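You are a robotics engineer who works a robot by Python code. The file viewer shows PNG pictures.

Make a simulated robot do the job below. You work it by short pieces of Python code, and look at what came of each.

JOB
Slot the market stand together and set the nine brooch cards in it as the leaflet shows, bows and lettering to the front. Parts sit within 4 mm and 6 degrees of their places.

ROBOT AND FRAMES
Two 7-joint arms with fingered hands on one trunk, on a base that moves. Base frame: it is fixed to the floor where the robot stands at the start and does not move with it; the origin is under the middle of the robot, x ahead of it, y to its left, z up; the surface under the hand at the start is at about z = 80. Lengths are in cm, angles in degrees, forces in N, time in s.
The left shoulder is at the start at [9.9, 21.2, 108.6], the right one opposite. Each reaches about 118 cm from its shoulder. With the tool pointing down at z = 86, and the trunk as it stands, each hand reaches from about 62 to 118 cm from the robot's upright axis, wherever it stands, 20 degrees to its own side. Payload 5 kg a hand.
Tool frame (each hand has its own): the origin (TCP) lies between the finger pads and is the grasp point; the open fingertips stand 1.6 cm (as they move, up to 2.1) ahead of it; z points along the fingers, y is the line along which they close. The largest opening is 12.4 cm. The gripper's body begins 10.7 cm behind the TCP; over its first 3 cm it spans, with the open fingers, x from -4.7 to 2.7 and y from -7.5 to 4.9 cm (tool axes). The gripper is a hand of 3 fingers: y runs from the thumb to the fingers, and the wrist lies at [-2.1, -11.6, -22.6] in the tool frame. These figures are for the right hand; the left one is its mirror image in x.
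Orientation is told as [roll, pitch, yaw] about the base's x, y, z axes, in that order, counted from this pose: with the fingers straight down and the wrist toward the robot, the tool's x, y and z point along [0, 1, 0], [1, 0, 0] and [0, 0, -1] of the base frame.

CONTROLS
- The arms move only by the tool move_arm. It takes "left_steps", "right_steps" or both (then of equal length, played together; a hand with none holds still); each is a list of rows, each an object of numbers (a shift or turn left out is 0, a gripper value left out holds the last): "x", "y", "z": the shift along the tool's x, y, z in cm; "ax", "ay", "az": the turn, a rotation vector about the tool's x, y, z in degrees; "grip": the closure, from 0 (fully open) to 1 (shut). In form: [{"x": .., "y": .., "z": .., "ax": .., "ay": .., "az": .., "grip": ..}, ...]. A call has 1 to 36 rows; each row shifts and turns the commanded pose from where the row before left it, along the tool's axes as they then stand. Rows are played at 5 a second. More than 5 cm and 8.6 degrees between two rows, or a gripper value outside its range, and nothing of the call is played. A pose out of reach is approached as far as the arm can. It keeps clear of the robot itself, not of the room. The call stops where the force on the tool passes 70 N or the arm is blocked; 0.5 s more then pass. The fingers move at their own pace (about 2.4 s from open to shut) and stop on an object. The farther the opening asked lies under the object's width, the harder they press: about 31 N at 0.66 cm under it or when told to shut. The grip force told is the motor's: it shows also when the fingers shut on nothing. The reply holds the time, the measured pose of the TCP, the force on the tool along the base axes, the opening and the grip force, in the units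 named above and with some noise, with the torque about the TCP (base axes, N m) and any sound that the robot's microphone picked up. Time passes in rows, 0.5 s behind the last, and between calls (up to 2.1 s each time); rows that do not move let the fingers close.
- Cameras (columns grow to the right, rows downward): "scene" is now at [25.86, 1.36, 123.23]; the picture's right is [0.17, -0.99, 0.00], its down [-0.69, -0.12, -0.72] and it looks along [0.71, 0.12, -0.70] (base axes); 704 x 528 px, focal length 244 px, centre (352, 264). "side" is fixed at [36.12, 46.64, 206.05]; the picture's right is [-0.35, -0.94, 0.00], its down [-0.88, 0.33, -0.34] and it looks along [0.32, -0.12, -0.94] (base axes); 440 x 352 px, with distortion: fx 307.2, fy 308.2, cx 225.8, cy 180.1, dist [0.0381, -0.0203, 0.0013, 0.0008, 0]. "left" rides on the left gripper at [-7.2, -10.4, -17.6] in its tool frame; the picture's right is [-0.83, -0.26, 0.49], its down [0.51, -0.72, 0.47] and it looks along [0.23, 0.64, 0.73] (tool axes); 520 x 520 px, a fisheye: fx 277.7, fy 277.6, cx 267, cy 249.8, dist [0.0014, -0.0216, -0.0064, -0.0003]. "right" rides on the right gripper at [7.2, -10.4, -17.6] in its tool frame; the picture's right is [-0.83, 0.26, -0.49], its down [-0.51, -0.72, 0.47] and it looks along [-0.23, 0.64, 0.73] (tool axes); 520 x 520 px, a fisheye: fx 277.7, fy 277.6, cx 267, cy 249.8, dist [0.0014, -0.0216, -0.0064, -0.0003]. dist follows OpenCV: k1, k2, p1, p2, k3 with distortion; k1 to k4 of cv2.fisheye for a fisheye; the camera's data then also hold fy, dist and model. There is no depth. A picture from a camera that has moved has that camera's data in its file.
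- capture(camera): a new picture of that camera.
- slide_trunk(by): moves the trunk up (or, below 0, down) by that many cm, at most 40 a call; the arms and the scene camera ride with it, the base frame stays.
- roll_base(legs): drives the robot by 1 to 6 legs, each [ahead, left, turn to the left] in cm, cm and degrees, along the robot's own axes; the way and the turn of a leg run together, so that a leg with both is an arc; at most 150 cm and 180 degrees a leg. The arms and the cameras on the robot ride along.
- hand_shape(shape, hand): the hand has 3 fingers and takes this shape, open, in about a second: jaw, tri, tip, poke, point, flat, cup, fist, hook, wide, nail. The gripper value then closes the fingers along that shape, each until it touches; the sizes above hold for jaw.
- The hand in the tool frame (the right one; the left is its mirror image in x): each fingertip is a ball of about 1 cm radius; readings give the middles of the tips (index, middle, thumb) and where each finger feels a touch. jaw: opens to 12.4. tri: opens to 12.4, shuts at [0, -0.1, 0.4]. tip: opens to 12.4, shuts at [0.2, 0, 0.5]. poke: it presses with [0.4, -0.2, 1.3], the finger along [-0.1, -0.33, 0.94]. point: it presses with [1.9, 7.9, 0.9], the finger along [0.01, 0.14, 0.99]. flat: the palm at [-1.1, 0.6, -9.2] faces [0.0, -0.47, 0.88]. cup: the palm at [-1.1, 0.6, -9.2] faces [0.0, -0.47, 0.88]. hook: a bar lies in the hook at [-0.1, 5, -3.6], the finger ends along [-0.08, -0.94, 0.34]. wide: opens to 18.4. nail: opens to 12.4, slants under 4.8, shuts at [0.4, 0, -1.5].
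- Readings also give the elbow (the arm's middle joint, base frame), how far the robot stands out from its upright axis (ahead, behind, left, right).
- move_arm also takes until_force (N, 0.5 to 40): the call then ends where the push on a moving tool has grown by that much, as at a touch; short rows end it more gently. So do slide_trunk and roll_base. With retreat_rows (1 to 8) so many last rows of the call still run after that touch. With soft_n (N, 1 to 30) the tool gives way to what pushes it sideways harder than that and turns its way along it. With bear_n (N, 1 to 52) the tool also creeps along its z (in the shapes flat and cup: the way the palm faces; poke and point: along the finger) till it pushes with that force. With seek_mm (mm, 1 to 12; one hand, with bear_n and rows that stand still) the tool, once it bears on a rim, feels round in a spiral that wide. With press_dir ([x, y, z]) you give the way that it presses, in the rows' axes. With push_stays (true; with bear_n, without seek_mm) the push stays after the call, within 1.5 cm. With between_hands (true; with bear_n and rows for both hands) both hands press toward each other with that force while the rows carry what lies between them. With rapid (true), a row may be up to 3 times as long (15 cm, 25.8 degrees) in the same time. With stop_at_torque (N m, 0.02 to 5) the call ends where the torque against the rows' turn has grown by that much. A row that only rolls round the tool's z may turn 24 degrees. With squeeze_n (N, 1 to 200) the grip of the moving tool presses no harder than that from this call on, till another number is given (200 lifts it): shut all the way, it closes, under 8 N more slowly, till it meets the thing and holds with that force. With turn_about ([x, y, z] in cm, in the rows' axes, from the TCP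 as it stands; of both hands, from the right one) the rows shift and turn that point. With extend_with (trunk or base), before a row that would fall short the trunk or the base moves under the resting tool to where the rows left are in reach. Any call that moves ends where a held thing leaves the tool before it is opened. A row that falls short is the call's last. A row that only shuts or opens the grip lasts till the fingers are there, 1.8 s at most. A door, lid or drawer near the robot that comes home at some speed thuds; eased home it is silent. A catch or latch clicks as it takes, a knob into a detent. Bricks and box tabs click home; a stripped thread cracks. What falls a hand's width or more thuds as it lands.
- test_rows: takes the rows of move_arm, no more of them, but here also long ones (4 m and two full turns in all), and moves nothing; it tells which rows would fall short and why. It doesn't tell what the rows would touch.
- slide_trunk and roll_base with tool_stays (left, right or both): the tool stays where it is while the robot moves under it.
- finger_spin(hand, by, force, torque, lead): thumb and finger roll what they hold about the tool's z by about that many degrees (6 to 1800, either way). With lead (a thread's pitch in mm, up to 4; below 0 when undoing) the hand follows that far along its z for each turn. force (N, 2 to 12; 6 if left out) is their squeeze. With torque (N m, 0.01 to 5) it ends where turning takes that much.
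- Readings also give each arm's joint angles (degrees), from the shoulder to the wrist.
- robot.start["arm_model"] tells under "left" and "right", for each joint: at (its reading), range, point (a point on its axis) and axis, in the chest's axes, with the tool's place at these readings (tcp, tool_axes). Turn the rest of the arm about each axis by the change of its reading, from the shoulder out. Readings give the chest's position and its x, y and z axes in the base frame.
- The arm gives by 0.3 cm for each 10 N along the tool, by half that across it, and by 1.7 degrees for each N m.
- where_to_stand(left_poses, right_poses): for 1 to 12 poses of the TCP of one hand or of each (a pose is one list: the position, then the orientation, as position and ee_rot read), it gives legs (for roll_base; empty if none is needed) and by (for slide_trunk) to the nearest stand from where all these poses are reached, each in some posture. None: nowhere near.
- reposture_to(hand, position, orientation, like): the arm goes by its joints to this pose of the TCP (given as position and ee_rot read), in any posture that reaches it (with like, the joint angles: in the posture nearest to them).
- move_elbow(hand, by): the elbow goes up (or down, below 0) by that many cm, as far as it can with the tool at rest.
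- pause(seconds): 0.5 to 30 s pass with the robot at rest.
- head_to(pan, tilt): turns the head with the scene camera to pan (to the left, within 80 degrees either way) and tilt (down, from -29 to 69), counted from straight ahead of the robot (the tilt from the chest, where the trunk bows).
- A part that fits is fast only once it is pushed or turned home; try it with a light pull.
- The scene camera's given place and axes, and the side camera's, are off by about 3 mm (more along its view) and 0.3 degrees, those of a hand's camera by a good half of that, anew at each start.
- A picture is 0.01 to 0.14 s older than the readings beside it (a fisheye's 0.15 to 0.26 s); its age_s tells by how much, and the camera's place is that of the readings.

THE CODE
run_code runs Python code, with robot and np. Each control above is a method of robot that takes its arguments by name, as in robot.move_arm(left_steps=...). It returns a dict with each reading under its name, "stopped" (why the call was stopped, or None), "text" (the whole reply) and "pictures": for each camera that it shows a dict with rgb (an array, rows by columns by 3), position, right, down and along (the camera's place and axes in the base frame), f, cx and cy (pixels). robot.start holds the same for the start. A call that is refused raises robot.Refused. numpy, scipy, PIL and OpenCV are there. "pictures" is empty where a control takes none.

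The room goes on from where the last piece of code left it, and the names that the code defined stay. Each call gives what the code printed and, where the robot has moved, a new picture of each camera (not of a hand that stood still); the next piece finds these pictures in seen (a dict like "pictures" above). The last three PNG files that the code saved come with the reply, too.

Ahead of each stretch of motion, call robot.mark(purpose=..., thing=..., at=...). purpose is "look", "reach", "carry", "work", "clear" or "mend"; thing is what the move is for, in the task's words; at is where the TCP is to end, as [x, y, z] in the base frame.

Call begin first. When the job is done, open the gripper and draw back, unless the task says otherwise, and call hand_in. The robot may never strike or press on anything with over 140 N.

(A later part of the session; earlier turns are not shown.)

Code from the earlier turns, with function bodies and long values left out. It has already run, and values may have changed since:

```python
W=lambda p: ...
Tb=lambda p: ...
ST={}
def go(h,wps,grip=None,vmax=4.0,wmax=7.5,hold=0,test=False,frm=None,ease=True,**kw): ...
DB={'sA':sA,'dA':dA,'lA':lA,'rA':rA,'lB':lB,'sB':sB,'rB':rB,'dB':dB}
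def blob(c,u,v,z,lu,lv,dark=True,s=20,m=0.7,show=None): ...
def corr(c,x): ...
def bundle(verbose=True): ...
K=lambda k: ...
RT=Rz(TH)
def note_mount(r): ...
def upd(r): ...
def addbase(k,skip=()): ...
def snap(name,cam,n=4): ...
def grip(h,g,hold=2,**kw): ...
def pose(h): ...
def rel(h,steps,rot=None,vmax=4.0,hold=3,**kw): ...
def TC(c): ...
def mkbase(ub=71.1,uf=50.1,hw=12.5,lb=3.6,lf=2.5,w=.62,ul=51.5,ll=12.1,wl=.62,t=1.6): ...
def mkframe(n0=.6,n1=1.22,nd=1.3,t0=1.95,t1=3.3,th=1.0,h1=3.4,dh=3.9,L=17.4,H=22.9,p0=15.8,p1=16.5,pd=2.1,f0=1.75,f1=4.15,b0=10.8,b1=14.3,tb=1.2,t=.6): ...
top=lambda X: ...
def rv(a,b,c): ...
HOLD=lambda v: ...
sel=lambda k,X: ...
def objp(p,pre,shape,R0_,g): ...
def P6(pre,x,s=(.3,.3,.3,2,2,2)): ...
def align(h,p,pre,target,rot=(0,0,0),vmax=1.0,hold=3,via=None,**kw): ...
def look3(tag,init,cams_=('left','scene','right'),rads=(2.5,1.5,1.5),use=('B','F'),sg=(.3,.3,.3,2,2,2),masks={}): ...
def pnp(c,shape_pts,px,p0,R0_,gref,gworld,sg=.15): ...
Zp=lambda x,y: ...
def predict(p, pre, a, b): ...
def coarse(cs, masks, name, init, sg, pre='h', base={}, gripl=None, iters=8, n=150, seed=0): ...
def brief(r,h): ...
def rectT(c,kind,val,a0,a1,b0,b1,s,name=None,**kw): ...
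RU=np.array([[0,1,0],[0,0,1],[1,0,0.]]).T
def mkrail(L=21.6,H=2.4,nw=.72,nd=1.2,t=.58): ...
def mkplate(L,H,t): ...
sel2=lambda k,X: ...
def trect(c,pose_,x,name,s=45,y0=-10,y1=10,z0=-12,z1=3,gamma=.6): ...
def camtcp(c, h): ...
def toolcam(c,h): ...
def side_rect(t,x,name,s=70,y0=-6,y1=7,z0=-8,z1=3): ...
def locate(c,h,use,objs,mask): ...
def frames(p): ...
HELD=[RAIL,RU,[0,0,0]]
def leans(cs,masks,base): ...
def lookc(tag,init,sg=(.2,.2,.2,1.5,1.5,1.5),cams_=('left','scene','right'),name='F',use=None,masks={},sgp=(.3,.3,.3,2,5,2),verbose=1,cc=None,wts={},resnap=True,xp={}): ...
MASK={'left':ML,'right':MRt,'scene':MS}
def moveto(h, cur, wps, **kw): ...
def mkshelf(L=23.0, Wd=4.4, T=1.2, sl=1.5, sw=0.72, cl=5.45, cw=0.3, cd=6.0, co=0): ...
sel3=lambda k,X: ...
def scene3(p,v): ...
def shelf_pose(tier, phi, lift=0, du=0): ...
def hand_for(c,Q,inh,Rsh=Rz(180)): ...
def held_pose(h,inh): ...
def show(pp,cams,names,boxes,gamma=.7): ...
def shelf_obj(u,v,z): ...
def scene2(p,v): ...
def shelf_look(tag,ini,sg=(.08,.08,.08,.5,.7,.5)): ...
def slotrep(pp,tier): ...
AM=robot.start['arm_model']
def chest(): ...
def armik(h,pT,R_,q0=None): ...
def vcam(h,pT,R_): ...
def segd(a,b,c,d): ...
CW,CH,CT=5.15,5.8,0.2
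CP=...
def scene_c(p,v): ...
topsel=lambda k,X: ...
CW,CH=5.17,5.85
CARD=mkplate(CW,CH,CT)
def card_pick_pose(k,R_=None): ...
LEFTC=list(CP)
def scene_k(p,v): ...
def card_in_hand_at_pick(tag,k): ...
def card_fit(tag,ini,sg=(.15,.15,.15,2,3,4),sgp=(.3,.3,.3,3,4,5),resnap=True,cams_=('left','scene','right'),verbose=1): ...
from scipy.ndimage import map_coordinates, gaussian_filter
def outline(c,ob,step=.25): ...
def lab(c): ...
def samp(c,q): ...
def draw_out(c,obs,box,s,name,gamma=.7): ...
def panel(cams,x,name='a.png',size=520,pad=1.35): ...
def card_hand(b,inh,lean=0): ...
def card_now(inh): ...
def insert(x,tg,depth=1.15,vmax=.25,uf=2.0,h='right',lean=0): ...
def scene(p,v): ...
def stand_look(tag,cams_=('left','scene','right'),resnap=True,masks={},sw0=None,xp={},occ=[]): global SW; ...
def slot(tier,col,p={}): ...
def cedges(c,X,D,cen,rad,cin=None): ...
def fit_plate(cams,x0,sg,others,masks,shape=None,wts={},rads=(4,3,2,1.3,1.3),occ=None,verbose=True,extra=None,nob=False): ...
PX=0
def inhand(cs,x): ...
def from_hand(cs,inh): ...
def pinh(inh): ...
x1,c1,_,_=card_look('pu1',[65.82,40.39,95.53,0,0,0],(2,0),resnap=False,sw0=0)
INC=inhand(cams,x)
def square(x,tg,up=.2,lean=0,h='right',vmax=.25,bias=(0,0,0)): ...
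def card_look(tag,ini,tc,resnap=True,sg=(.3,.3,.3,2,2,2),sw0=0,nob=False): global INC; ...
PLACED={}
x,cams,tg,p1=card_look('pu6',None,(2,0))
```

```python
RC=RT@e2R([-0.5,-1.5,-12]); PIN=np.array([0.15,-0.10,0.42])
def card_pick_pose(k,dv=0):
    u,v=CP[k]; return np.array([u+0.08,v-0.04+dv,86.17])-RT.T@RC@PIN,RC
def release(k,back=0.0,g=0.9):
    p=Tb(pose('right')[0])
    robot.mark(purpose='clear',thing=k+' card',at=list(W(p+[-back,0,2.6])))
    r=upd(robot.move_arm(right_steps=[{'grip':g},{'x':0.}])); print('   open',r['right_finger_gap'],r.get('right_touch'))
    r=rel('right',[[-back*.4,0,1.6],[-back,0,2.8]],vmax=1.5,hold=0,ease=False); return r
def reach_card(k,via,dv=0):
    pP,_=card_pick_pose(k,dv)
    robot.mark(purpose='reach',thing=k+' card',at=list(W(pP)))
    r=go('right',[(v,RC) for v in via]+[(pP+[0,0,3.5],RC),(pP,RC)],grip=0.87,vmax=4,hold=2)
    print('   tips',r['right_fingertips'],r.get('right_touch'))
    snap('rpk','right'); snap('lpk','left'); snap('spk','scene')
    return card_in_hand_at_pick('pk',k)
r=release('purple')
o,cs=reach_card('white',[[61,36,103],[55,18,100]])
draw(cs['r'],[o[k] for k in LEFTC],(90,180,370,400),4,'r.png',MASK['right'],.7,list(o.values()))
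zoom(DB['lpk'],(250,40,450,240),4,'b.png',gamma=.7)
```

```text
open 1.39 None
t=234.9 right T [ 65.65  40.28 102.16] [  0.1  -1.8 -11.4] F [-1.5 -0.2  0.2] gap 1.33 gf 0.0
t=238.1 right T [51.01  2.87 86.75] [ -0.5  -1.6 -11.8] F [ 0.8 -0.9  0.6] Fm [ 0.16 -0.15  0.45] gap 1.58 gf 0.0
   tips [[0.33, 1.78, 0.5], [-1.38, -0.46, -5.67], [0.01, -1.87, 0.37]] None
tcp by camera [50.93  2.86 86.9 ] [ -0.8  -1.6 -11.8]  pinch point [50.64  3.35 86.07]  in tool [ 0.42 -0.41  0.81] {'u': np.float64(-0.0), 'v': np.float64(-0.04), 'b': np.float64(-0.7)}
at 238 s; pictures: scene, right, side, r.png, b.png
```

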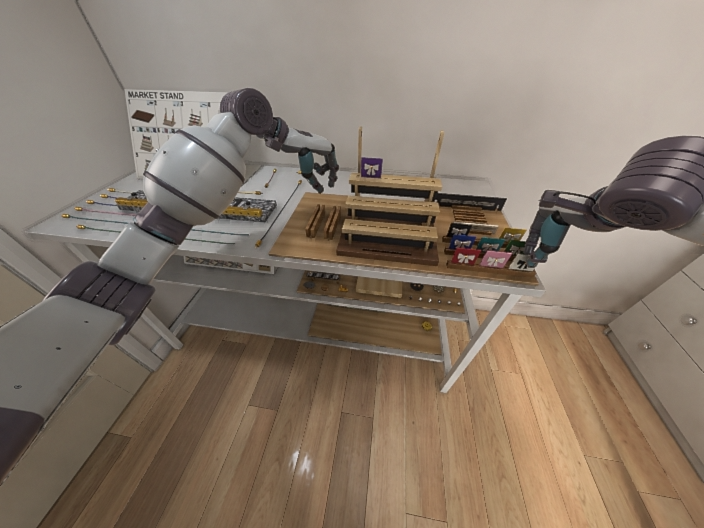

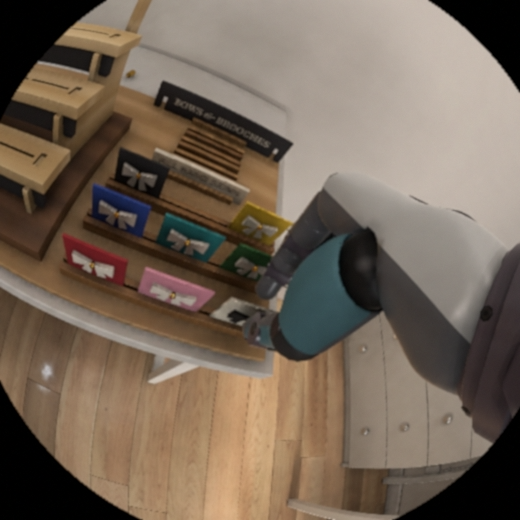

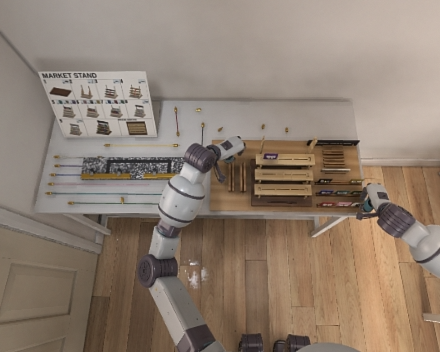

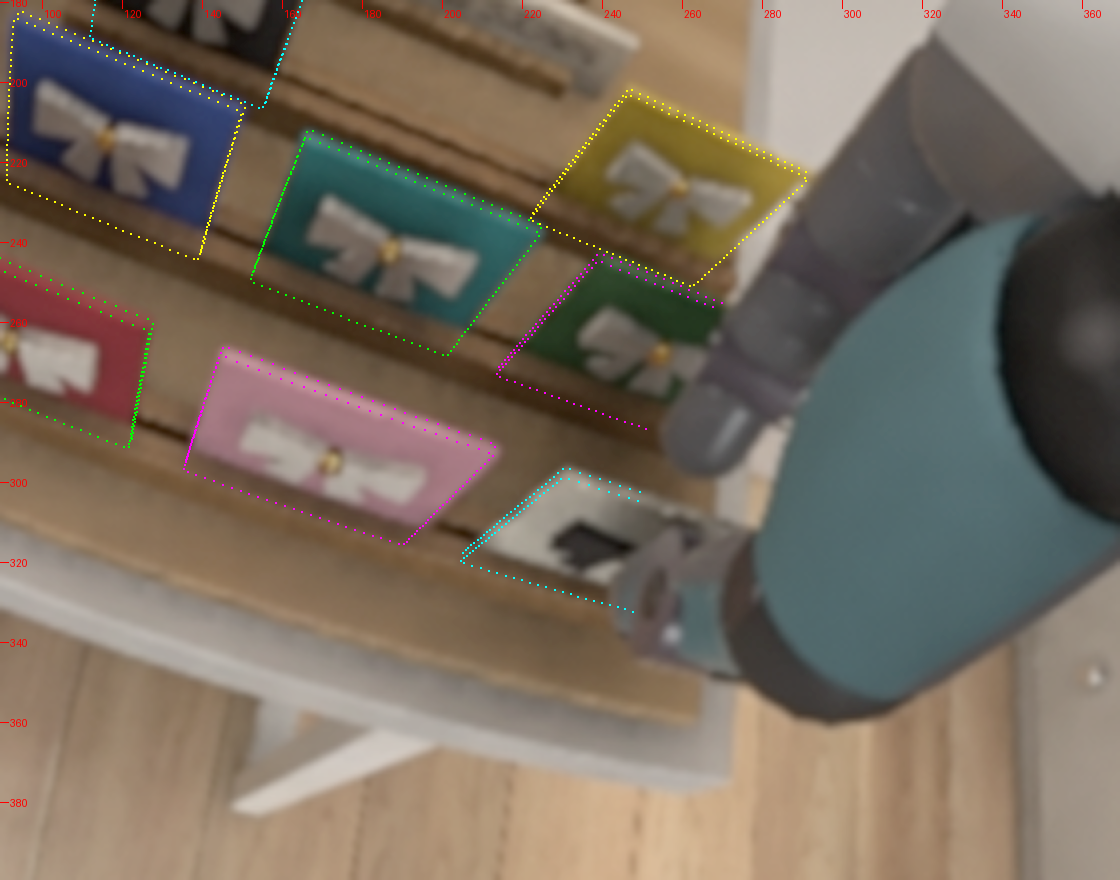

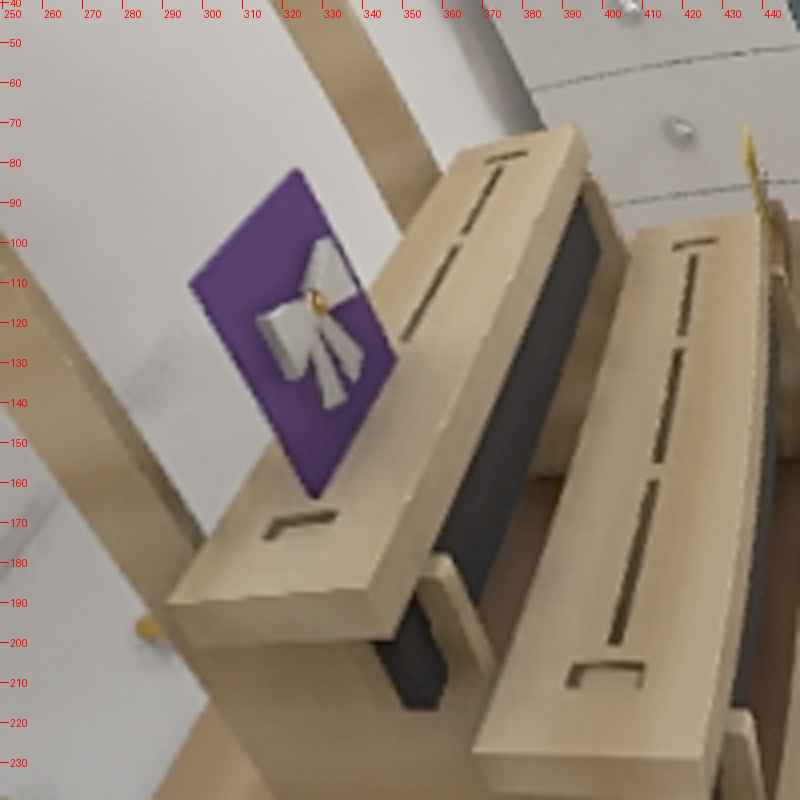

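```python
def placed_fit(k,tc,tag,cams_=('left','scene'),resnap=False):
    p1,cs=stand_look(tag,cams_=cams_,resnap=resnap,sw0=0,occ=[o for j,o in PLACED.items() if j!=k]); tg=slot(*tc,p1)
    global PX; px=PX; PX=99
    x=fit_plate(cs,np.r_[tg-[0,0,.97],0,0,0],(.06,.1,.3,1,4,1),list(scene(p1,'').values())+[o for j,o in PLACED.items() if j!=k],MASK,wts={'scene':.5},nob=True); PX=px
    print('  ',k,'off',(x[:3]-tg).round(2),'tilt',x[3:].round(1),'sway',round(p1['sw'],2)); PLACED[k]=(CARD,x[:3],rv(*x[3:])@RU); return x,cs
xx,c_=placed_fit('purple',(2,0),'pk'); panel(c_,xx,'b.png')
def pinch_card(k,o,cs,dv=0):
    global INC,PX
    pt,Rt=camtcp(cs['r'],'right'); top=o[k][1]+o[k][2]@[dv,CH-0.9,0]; d=Rt.T@(top-pt)-[0.15,-0.1,0.52]
    if np.abs(d).max()<.15: d=d*0
    rows=([{'x':d[0],'y':d[1],'z':d[2]}] if d.any() else [])+[{'grip':1.0},{'x':0.},{'x':0.}]
    r=upd(robot.move_arm(right_steps=[{a:float(b) for a,b in w.items()} for w in rows],squeeze_n=10)); brief(r,'right'); print('   corr',d.round(2),r['right_fingertips'])
    Ro=Rt.T@RU; Ro=e2R([-.5,-1.5,-12]).T@RU
    INC=(np.array([0.15,-0.15,0.52])-Ro@[dv,CH-.9,0],Ro); PX=dv; LEFTC.remove(k); return r
r=pinch_card('white',o,cs)
tg=slot(2,1); pH,RH=card_hand(tg+[0,0,.35],INC)
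robot.mark(purpose='carry',thing='white card',at=list(W(pH-[0,0,1.3])))
p=Tb(pose('right')[0])
wp=[(p+[0,0,2],RC),(p+[0.3,0.5,8],RC),([55,14,100.5],RH),([61,28,102.6],RH),(pH+[-.8,-.3,1.5],RH),(pH+[0,0,1.0],RH),(pH,RH)]
go('right',wp,test=True)
```

```text
plate [65.75 40.47 94.05  0.18 -0.8  -0.27] sd [0.03 0.05 0.02 0.4  0.44 0.24] {'left': '54/0.06', 'scene': '60/0.16'}
   purple off [ 0.03  0.06 -0.96] tilt [ 0.2 -0.8 -0.3] sway -0.08
t=239.8 right T [50.75  3.21 86.38] [ -0.5  -1.5 -11.8] F [-2.6  0.3  0.2] Fm [-1.7  -0.03  0.44] gap 0.0 gf 9.3
    {'right_touch': [[0.2, 0.21, 0.46], None, [0.14, -0.43, 0.9]]}
   corr [ 0.27 -0.31  0.29] [[0.39, 0.95, 0.45], [-1.24, -0.54, -6.31], [-0.04, -1.07, 0.33]]
13 every row is in reach
right fingertips at the last pose, as now bent (base frame): [[74.9, 7.7, 100.4], [72.7, 7.3, 107.3], [73.1, 8.4, 100.5]]
at 240 s; pictures: scene, right, side, b.png
```

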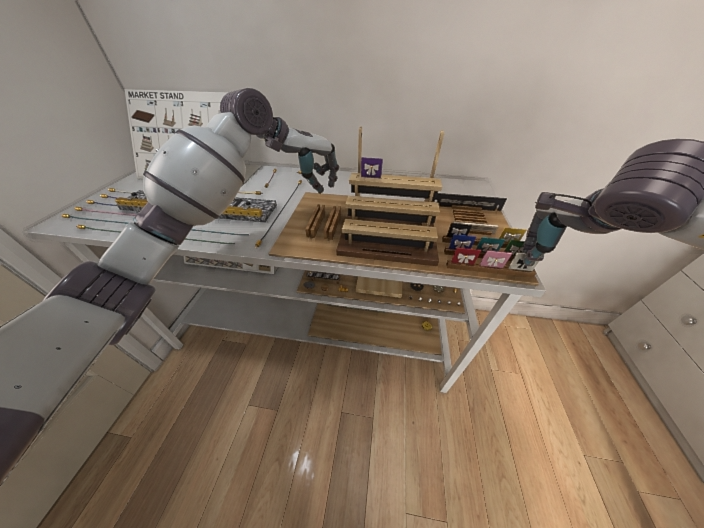

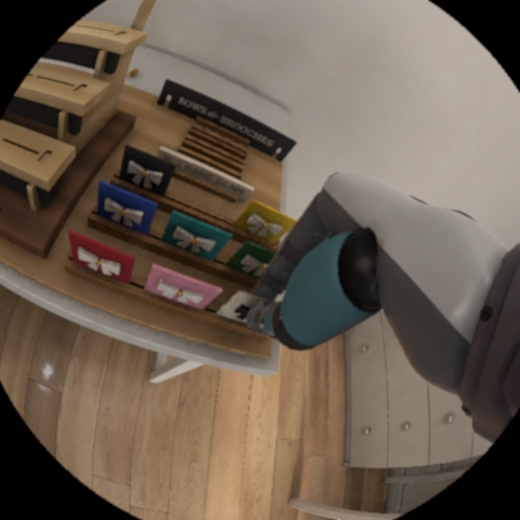

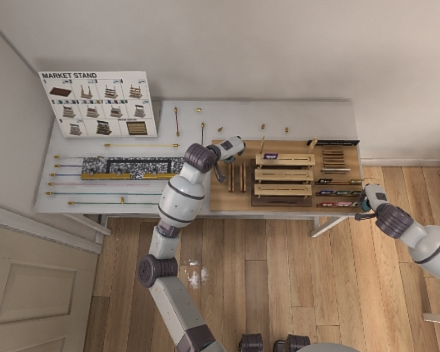

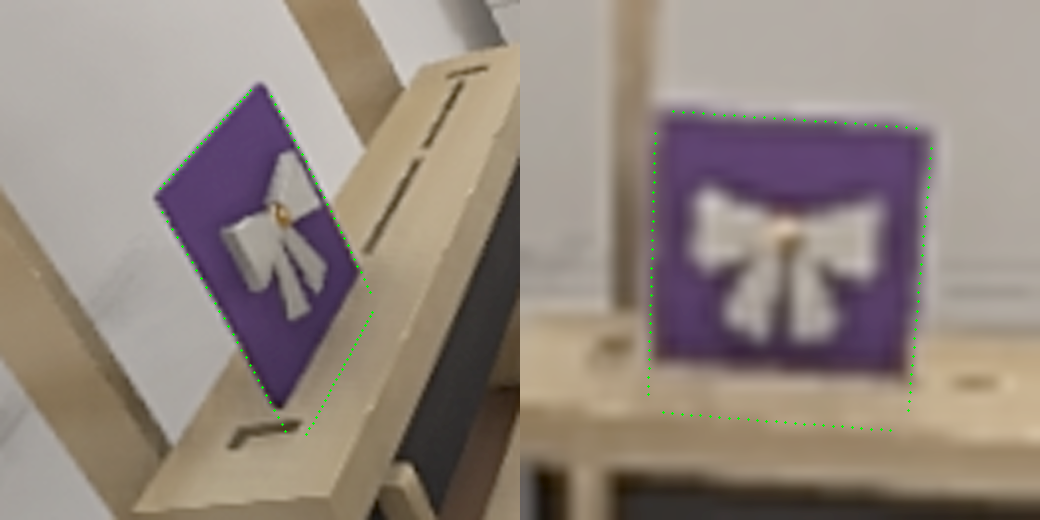

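```python
r=go('right',wp[:1],vmax=1.5,ease=False)
r=go('right',wp[1:],vmax=3.8,hold=3)
x,cams,tg,p1=card_look('wh1',None,(2,1),sg=(.3,.3,.3,2,3,3))
```

```text
t=240.7 right T [50.89  3.41 88.24] [ -0.5  -1.6 -11.8] F [ 0.4  0.1 -0.2] gap 0.21 gf 4.7
    {'right_touch': [[0.15, 0.16, 0.49], None, [0.17, -0.22, 0.53]]}
t=244.0 right T [ 65.78  34.01 101.11] [ -0.6  -1.5 -12.2] F [ 0.5 -1.  -1. ] Fm [ 0.24 -0.06 -0.29] gap 0.0 gf 10.1
    {'right_touch': [[0.21, 0.15, 0.52], None, [0.24, -0.13, 0.48]]}
plate [65.85 34.56 95.5   3.64  0.81 -0.3 ] sd [0.02 0.04 0.03 0.56 0.38 0.45] {'left': '46/0.32', 'scene': '24/0.38', 'right': '37/0.18'}
   off target [0.12 0.17 0.49] slot [65.72 34.39 95.01] sway -0.06 tcp [ 65.79  34.07 101.12] in hand [ 0.55 -0.2   5.61] [ -4.   -3.1 -11.9]
at 244 s; pictures: scene, right, side, a.png
```

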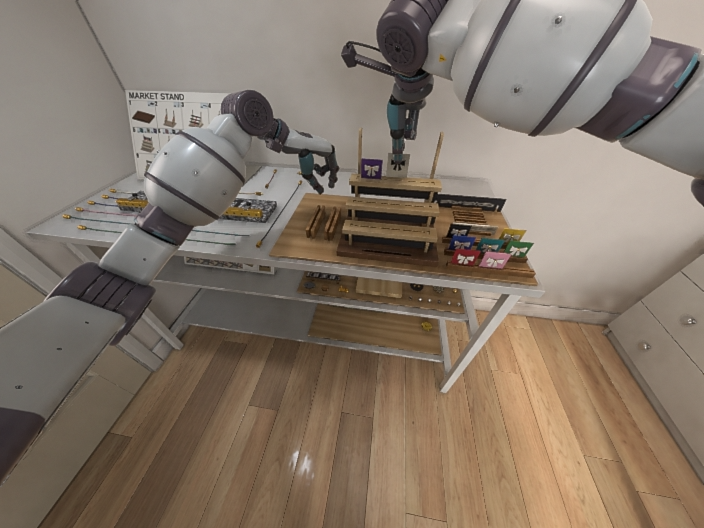

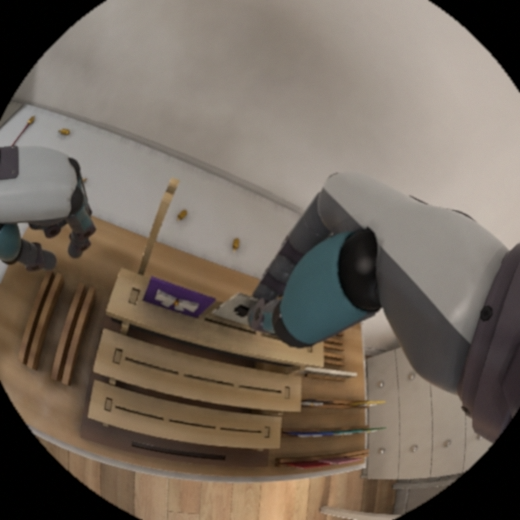

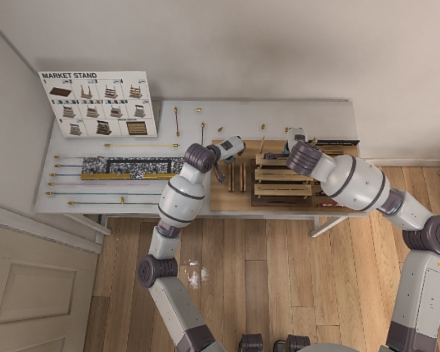

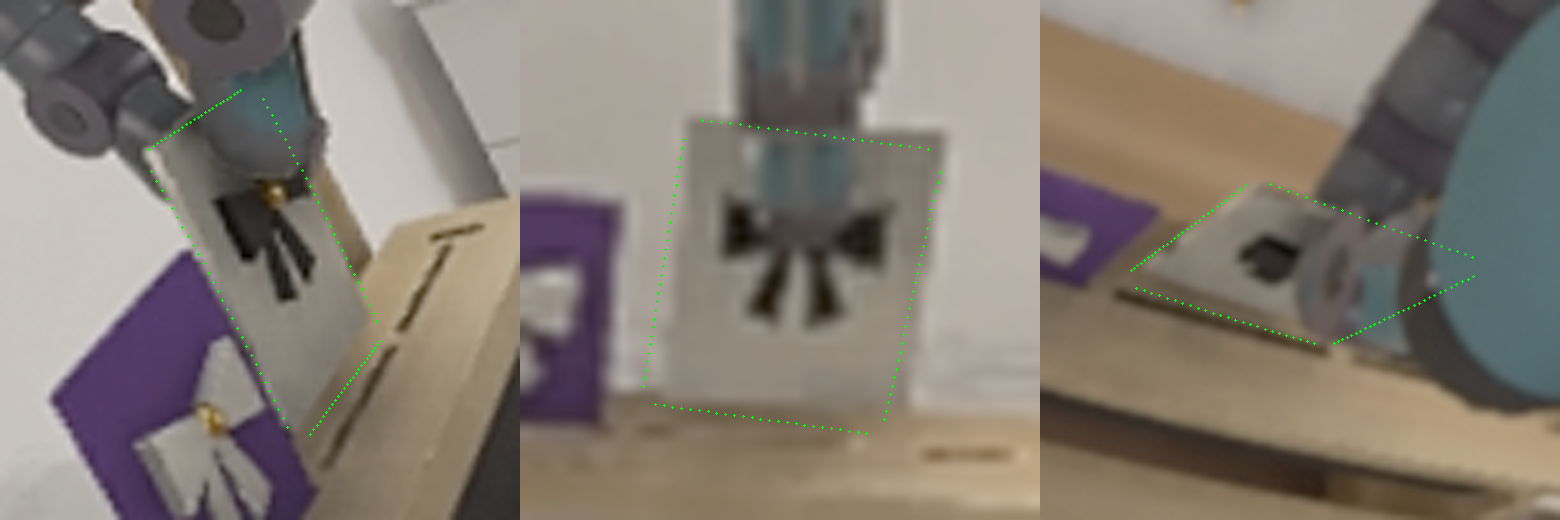

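```python
def enh(c,k=3.0):
    d={a:b for a,b in c.items() if a not in('_g','_l')}; f=c['rgb'].astype(np.float32); y=f.mean(2,keepdims=True)
    d['rgb']=np.clip(y+k*(f-y),0,255).astype(np.uint8); return d
def oscore(cams,x,others,nob=False):
    ob=(HELD[0],np.array(x[:3]),rv(*x[3:])@RU); V=wverts(ob); tot=0
    for k,c in cams.items():
        I,J,F,cen=outline(c,ob); X=V[I]*(1-F)+V[J]*F; D=V[J]-V[I]; D/=np.linalg.norm(D,axis=1)[:,None]
        s=vis(c,X,others,MASK[k]); X=X[s];D=D[s]
        uv=proj(c,X); t=proj(c,X+.05*D)-uv; t/=np.linalg.norm(t,axis=1)[:,None]+1e-9; n=np.c_[-t[:,1],t[:,0]]
        g=np.linalg.norm(samp(c,uv+.6*n)-samp(c,uv-.6*n),axis=1)/np.sqrt(3); tot+=np.minimum(g,10).sum()*(.5 if k=='scene' else 1)
    return tot
ce={k:enh(c) for k,c in cams.items()}; st=list(scene(p1,'').values())+list(PLACED.values())
best=[]
for du in(.15,.35):
  for dv in(-.3,0):
    for b in(-2,0):
        xi=fit_plate(ce,np.r_[tg+[du,dv,.5],0,b,0],(.3,.3,.3,1.5,3,3),st,MASK,wts={'scene':.5},rads=(3,2,1.3,1.3),verbose=False); best.append((oscore(ce,xi,st),xi)); print(round(best[-1][0]),(xi-np.r_[tg,0,0,0]).round(2))
x=max(best,key=lambda a:a[0])[1]; panel(ce,x); print(pinh(inhand(cams,x)))
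```

```text
1502 [ 0.46 -0.27  0.67  0.28 -5.13 -0.5 ]
1501 [ 0.46 -0.27  0.67  0.32 -5.03 -0.48]
1467 [ 0.48 -0.22  0.66 -0.26 -3.78 -2.13]
1466 [ 0.47 -0.22  0.66 -0.3  -3.76 -2.13]
1466 [ 0.48 -0.23  0.65 -0.36 -3.77 -2.11]
1466 [ 0.48 -0.23  0.65 -0.33 -3.73 -2.11]
1466 [ 0.48 -0.22  0.65 -0.25 -3.81 -2.12]
1466 [ 0.48 -0.22  0.65 -0.27 -3.75 -2.1 ]
[0.19 0.23 5.45] [ -2.    3.4 -11.8]
at 244 s; pictures: a.png
```

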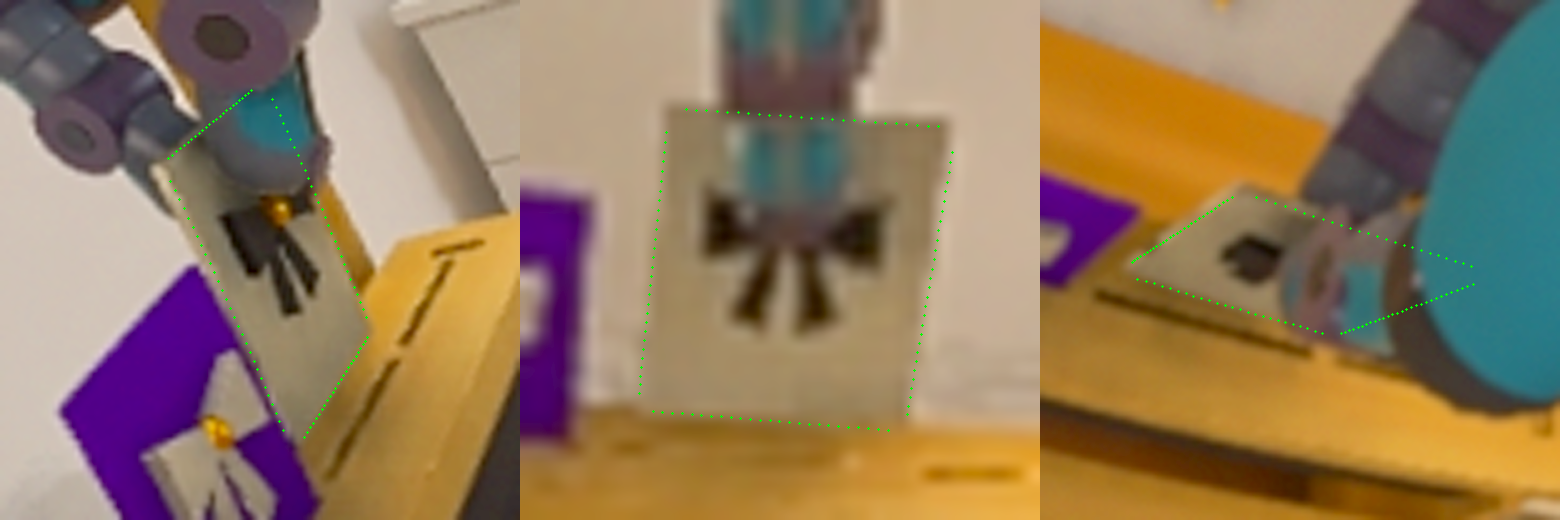

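```python
x=best[3][1]; INC=inhand(cams,x)
def multi_fit(cs,ini,st,nob=False,sg=(.3,.3,.3,1.5,2,2),n=5,k_=2.5,sp=(.08,.08,.08,.5,1,1.2)):
    ce={k:enh(c,k_) for k,c in cs.items()}; rng=np.random.default_rng(1); out=[]
    for i in range(n):
        xi=fit_plate(ce,np.array(ini)+(rng.normal(size=6)*sp if i else 0),sg,st,MASK,wts={'scene':.5},rads=(3,2,1.3,1.3),verbose=False,nob=nob); out.append((oscore(ce,xi,st),xi))
    return out,ce
def card_look(tag,ini,tc,resnap=True,sw0=0,nob=False,n=4,sp=(.08,.08,.08,.5,1,1.2),k_=2.5):
    global INC
    i0=card_now(INC) if ini is None else ini
    p1,cs=stand_look(tag,resnap=resnap,sw0=sw0,occ=[(CARD,np.array(i0[:3]),rv(*i0[3:])@RU)]+list(PLACED.values())); st=list(scene(p1,'').values())+list(PLACED.values())
    if ini is None: ini=from_hand(cs,INC)
    tg=slot(*tc,p1); T6=np.r_[tg,0,0,0]; print('   predicted',(ini-T6).round(2))
    out,ce=multi_fit(cs,ini,st,nob=nob,n=n,sp=sp,k_=k_)
    for s_,xi in out: print('      ',round(s_),(xi-T6).round(2))
    X=np.array([o[1] for o in out]); d=(np.abs(X[:,None]-X[None])/[.1,.1,.1,1,1,1]).sum((1,2)); x=X[d.argmin()]
    INC=inhand(cs,x)
    print('   off target',(x-T6).round(2),'sway',round(p1['sw'],2),'tcp',camtcp(cs['right'],'right')[0].round(2),'in hand',pinh(INC)); panel(ce,x)
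    return x,cs,tg,p1
r=square(x,tg,up=.22,vmax=.35)
x,cams,tg,p1=card_look('wh2',None,(2,1))
```

```text
step [-0.11  0.18 -0.42]
t=245.1 right T [ 65.8   34.42 100.69] [ -0.6   2.2 -10.2] F [0.3 0.2 0.1] Fm [ 0.16 -0.24  0.08] gap 0.0 gf 10.2
    {'right_touch': [[0.21, 0.2, 0.48], None, [0.17, -0.1, 0.48]]}
   predicted [ 0.08  0.2   0.14  0.28 -0.01  0.02]
       1552 [ 0.11  0.16  0.12  0.13  0.15 -0.12]
       1555 [ 0.11  0.15  0.12  0.06  0.18 -0.11]
       1559 [0.1  0.17 0.13 0.19 0.13 0.05]
       1553 [ 0.11  0.16  0.12  0.13  0.13 -0.08]
   off target [ 0.11  0.16  0.12  0.13  0.15 -0.12] sway -0.07 tcp [ 65.75  34.43 100.62] in hand [0.2  0.27 5.48] [ -0.9   2.  -10.1]
at 245 s; pictures: scene, right, side, a.png
```

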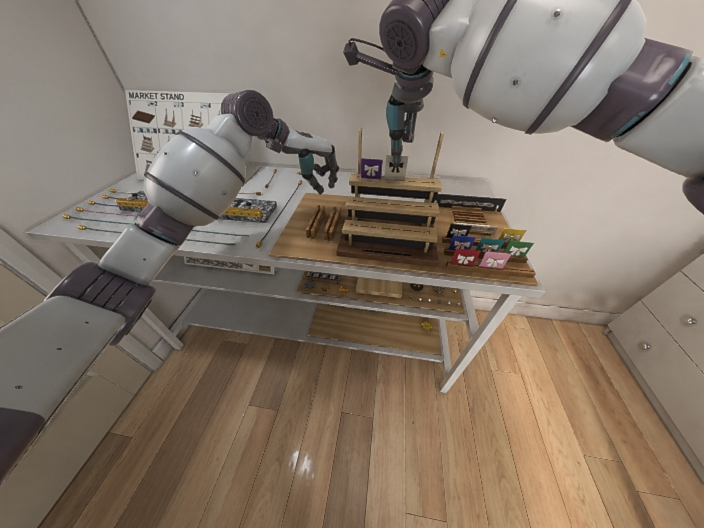

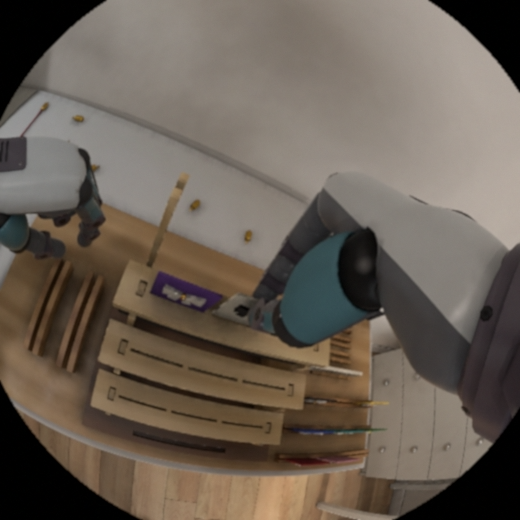

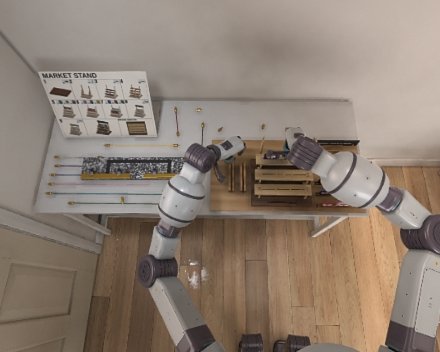

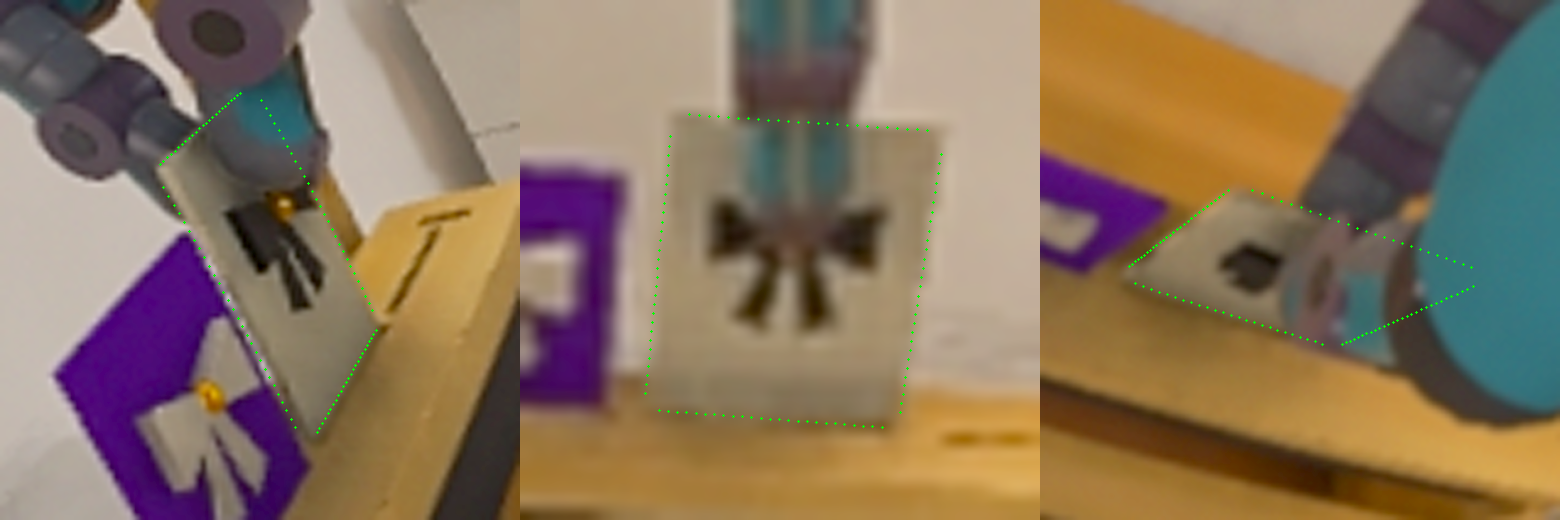

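```python
LOG=[]
def step(d,h='right',hold=2,n=1,**kw):
    p0,Rr=pose(h); t=Rr.T@W(np.array(d,float))/n; q0=np.array(ST[h+'_joint angles'])
    r=upd(robot.move_arm(**{h+'_steps':[{'x':float(t[0]),'y':float(t[1]),'z':float(t[2])}]*n+[{'x':0.}]*hold},**kw)); brief(r,h)
    print('   dq',(np.array(ST[h+'_joint angles'])-q0).round(1)); return r
r=step([-0.10,-0.13,0.0])
x,cams,tg,p1=card_look('wh3',None,(2,1))
```

```text
t=245.8 right T [ 65.5   34.37 100.67] [ -0.7   2.2 -10.2] F [0.1 0.  0. ] Fm [-0.24  0.3  -0.14] gap 0.0 gf 9.8
    {'right_touch': [[0.24, 0.22, 0.54], None, [0.23, -0.11, 0.5]]}
   dq [ 0.   0.2  0.   0.5 -0.1  0.1  0.2]
   predicted [-0.12  0.13  0.05  0.12  0.05 -0.12]
       1516 [-0.15  0.11  0.06 -0.1   0.31  0.45]
       1516 [-0.15  0.11  0.06 -0.15  0.34  0.49]
       1517 [-0.15  0.12  0.06 -0.02  0.33  0.5 ]
       1517 [-0.15  0.11  0.06 -0.05  0.28  0.44]
   off target [-0.15  0.11  0.06 -0.1   0.31  0.45] sway -0.06 tcp [ 65.51  34.4  100.55] in hand [0.18 0.25 5.47] [ -0.6   1.8 -10.6]
at 246 s; pictures: scene, side, a.png
```

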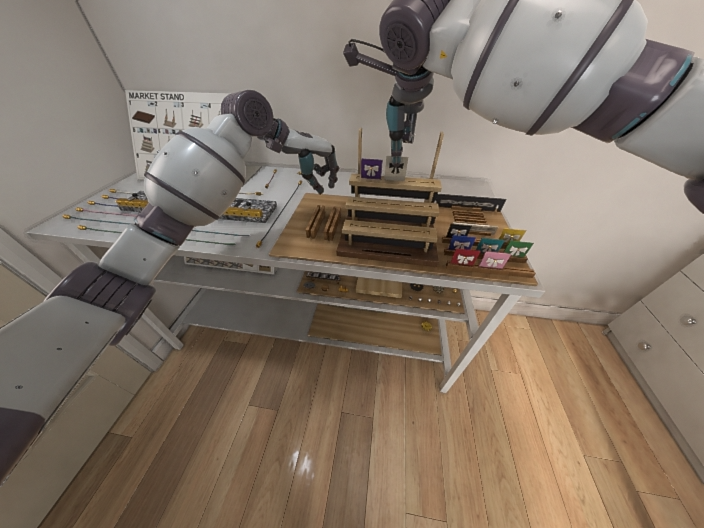

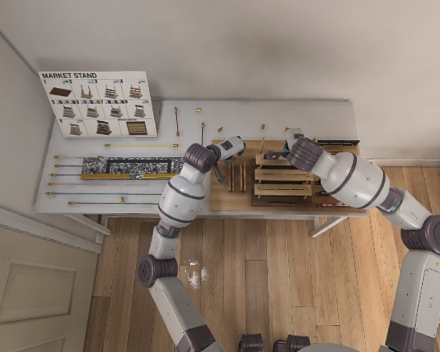

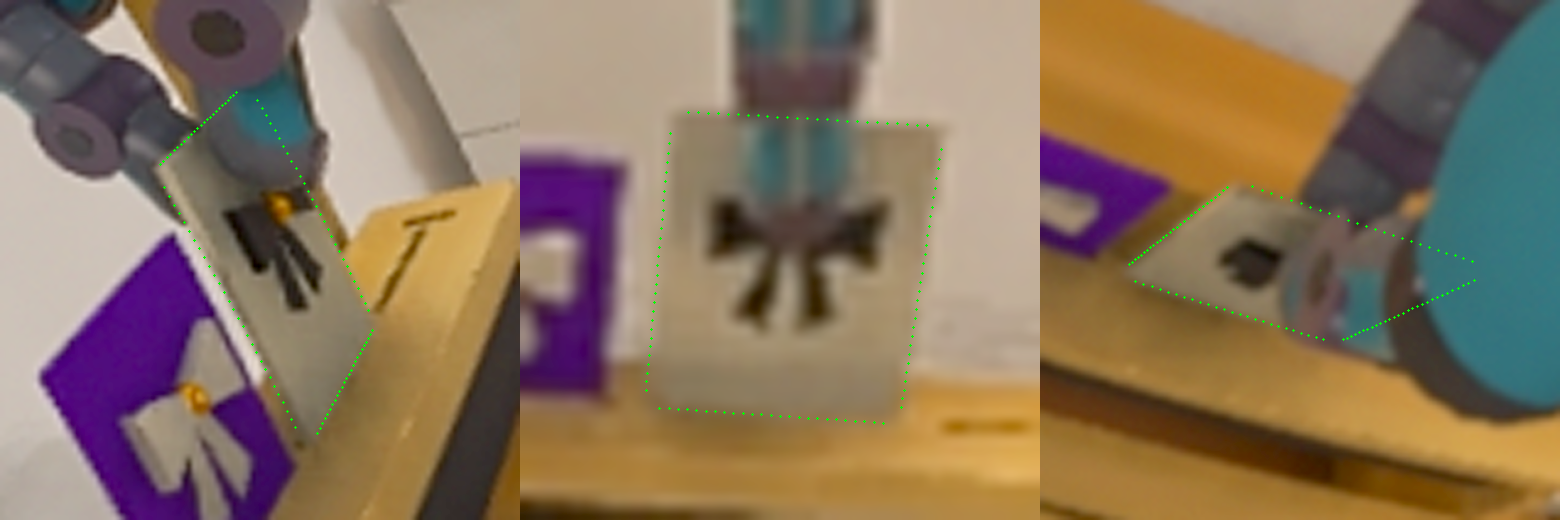

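```python
def jac(h,q=None):
    cp,cR=chest(); q=np.array(ST[h+'_joint angles'] if q is None else q,float); p,R_=fk(AM[h],q); J=np.zeros((6,7))
    for i in range(7):
        d=q.copy(); d[i]+=.01; p2,R2=fk(AM[h],d); J[:3,i]=RT.T@cR@(p2-p)/.01; J[3:,i]=RT.T@cR@np.degrees(Rot.from_matrix(R2@R_.T).as_rotvec())/.01
    return J
J=jac('right'); np.set_printoptions(suppress=True,linewidth=160); print(J.round(2)); print(ST['right_joint angles'],AM['right']['range'])
print('ideal',(np.linalg.pinv(J)@[-.1,-.13,0,0,0,0]).round(2),' null',np.linalg.svd(J)[2][-1].round(2))
print('from dq',(J@[0,.2,0,.5,-.1,.1,.2]).round(2))
for d in np.eye(3): print(d,(np.linalg.pinv(J)@np.r_[d,0,0,0]).round(2))
print(ST['chest position'],ST['robot x, y, heading'],ST['trunk travel left (down, up)'])
for t in('wh1','wh2','wh3'): print(Tb(DB['s'+t]['position']).round(2),Tb(DB['l'+t]['tcp'][0]).round(2),Tb(DB['r'+t]['tcp'][0]).round(2))
```

```text
[[ 0.14  0.37  0.03 -0.6  -0.36 -0.18  0.04]
 [-0.   -1.32  0.24  0.5   0.2  -0.39  0.07]
 [ 1.33  0.04  0.88 -0.01 -0.17 -0.09  0.02]
 [-0.01  0.09  0.91 -0.17  0.4  -0.7   0.56]
 [-1.   -0.   -0.41 -0.17  0.89  0.46 -0.11]
 [ 0.   -1.    0.08  0.97  0.22 -0.54 -0.82]]
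[131.4, 23.5, -79.2, 88.8, -119.2, 93.2, -109.4] [[-66.0, 170.0], [-23.0, 147.0], [-147.0, 147.0], [2.0, 144.0], [-164.0, 164.0], [-115.0, 115.0], [-172.0, 172.0]]
ideal [-0.01  0.19  0.02  0.26  0.03  0.05  0.05]  null [ 0.45  0.08 -0.63 -0.    0.44 -0.39  0.22]
from dq [-0.2  -0.06  0.01 -0.06 -0.15  0.05]
[1. 0. 0.] [ 0.01 -0.58 -0.1  -1.8  -0.15 -0.68 -1.03]
[0. 1. 0.] [ 0.08 -1.04 -0.1  -0.58 -0.1   0.16  0.43]
[0. 0. 1.] [ 0.62 -0.17  0.34 -0.41  0.49  0.46 -0.41]
[0.9, 36.5, 109.68] [-6.58, 39.69, -22.2] [-27.5, 28.8]
[  5.    35.47 123.21] [69.02 53.55 90.13] [ 65.78  34.01 101.11]
[  5.    35.45 123.21] [69.03 53.52 90.13] [ 65.8   34.42 100.69]
[  5.    35.45 123.21] [69.02 53.51 90.13] [ 65.5   34.37 100.67]
at 246 s; pictures: none, as the robot has not moved
```

```python
def fine_plan(ref,d,dyaw=0,e2=0,e4=0,h='right'):
    J=jac(h); p0,Rr=pose(h); l=np.array(ref)-Tb(p0)
    Jp=J[:3]+np.cross(np.radians(J[3:]).T,l).T; nv=np.linalg.svd(np.r_[J[:3],J[3:]*.5])[2][-1]
    A=np.vstack([Jp,J[5],nv,np.eye(7)[1],np.eye(7)[3]]); dq=np.linalg.solve(A,np.r_[d,dyaw,0,e2,e4])
    tw=J@dq; return dq,tw,Rr
def fine_rows(tw,Rr,n=1):
    t=Rr.T@W(tw[:3])/n; w=Rr.T@W(tw[3:])/n
    return [dict(zip(['x','y','z','ax','ay','az'],map(float,np.r_[t,w])))]*n
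def fine(ref,d,dyaw=0,e2=0,e4=0,h='right',n=1,hold=2,**kw):
    dq,tw,Rr=fine_plan(ref,d,dyaw,e2,e4,h); q0=np.array(ST[h+'_joint angles']); print('   plan dq',dq.round(2),'twist',tw.round(2))
    r=upd(robot.move_arm(**{h+'_steps':fine_rows(tw,Rr,n)+[{'x':0.}]*hold},**kw)); brief(r,h); print('   real dq',(np.array(ST[h+'_joint angles'])-q0).round(1)); return r
r=fine(x[:3],[0.145,-0.11,0.04],-0.25,0.02,0.01)
x,cams,tg,p1=card_look('wh4',None,(2,1))
```

```text
plan dq [ 0.06  0.02 -0.1   0.01 -0.29  0.02  0.19] twist [ 0.12 -0.1   0.04 -0.11 -0.29 -0.25]
t=246.5 right T [ 65.69  34.26 100.47] [ -1.1   2.1 -10.2] F [ 0.2  0.1 -0.6] Fm [ 0.09 -0.07 -0.42] gap 0.0 gf 10.0
    {'right_touch': [[0.21, 0.27, 0.45], None, [0.17, -0.07, 0.49]]}
   real dq [ 0.1 -0.2 -0.2 -0.4 -0.1  0.1 -0.3]
   predicted [ 0.05 -0.03  0.02 -0.64  0.38  0.42]
       1523 [ 0.01  0.04  0.11 -0.39 -0.19  0.16]
       1521 [ 0.01  0.03  0.11 -0.44 -0.1   0.18]
       1522 [ 0.01  0.05  0.11 -0.34 -0.21  0.19]
       1522 [ 0.01  0.04  0.11 -0.37 -0.18  0.16]
   off target [ 0.01  0.04  0.11 -0.39 -0.19  0.16] sway -0.04 tcp [ 65.71  34.3  100.51] in hand [0.24 0.19 5.39] [ -0.9   2.3 -10.4]
at 247 s; pictures: scene, side, a.png
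```

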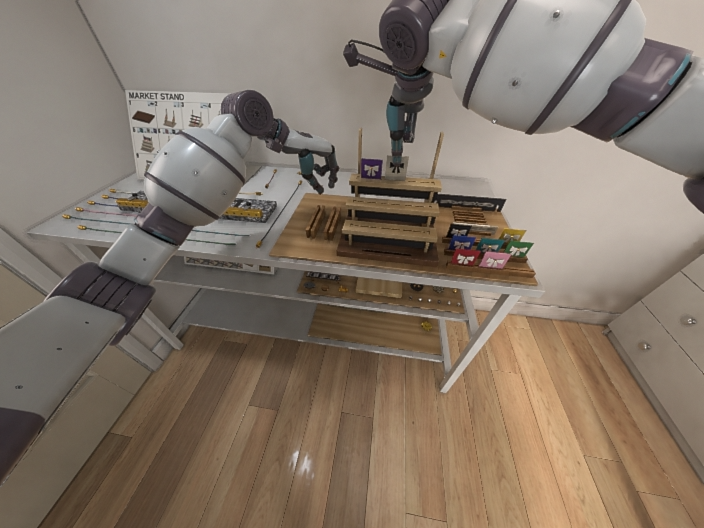

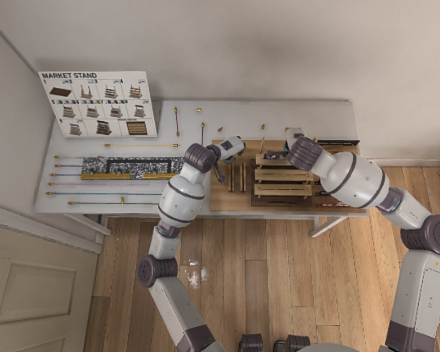

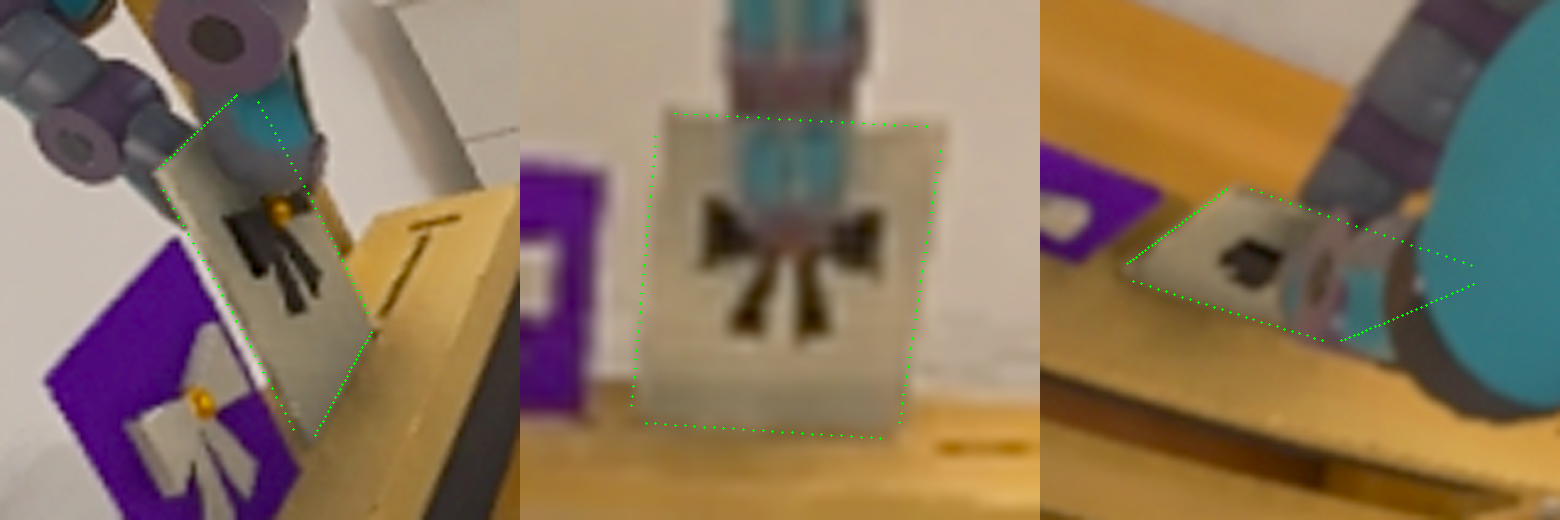

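```python
def sink(x,tg,corr=(0,0),uf=1.6,depth=1.0):
    h0=x[2]-tg[2]
    return rel('right',[[corr[0],corr[1],-max(h0,.1)],[corr[0],corr[1],-(h0+depth+.1)]],vmax=0.2,hold=2,until_force=uf,ease=False)
r=sink(x,tg,(0,-0.02))
x,cams,tg,p1=card_look('wh5',None,(2,1),nob=True,n=2)
```

```text
t=248.7 right T [65.77 34.13 99.55] [ -1.1   2.1 -10.2] F [-0.4 -0.3  1.2] gap 0.0 gf 9.8 STOP stopped in row 8 (right hand): the force on the tool changed by as much as was asked; the commanded pose now l
    {'right_touch': [[0.21, 0.16, 0.49], None, [0.25, -0.11, 0.48]]}
   predicted [ 0.06 -0.06 -0.93 -0.37 -0.19  0.17]
       977 [ 0.04 -0.07 -0.9  -0.49  0.27  0.18]
       968 [ 0.03 -0.07 -0.9  -0.58  0.45  0.27]
   off target [ 0.03 -0.07 -0.9  -0.58  0.45  0.27] sway -0.05 tcp [65.77 34.2  99.47] in hand [0.23 0.16 5.36] [ -0.6   1.7 -10.5]
at 249 s; pictures: scene, right, side, a.png
```

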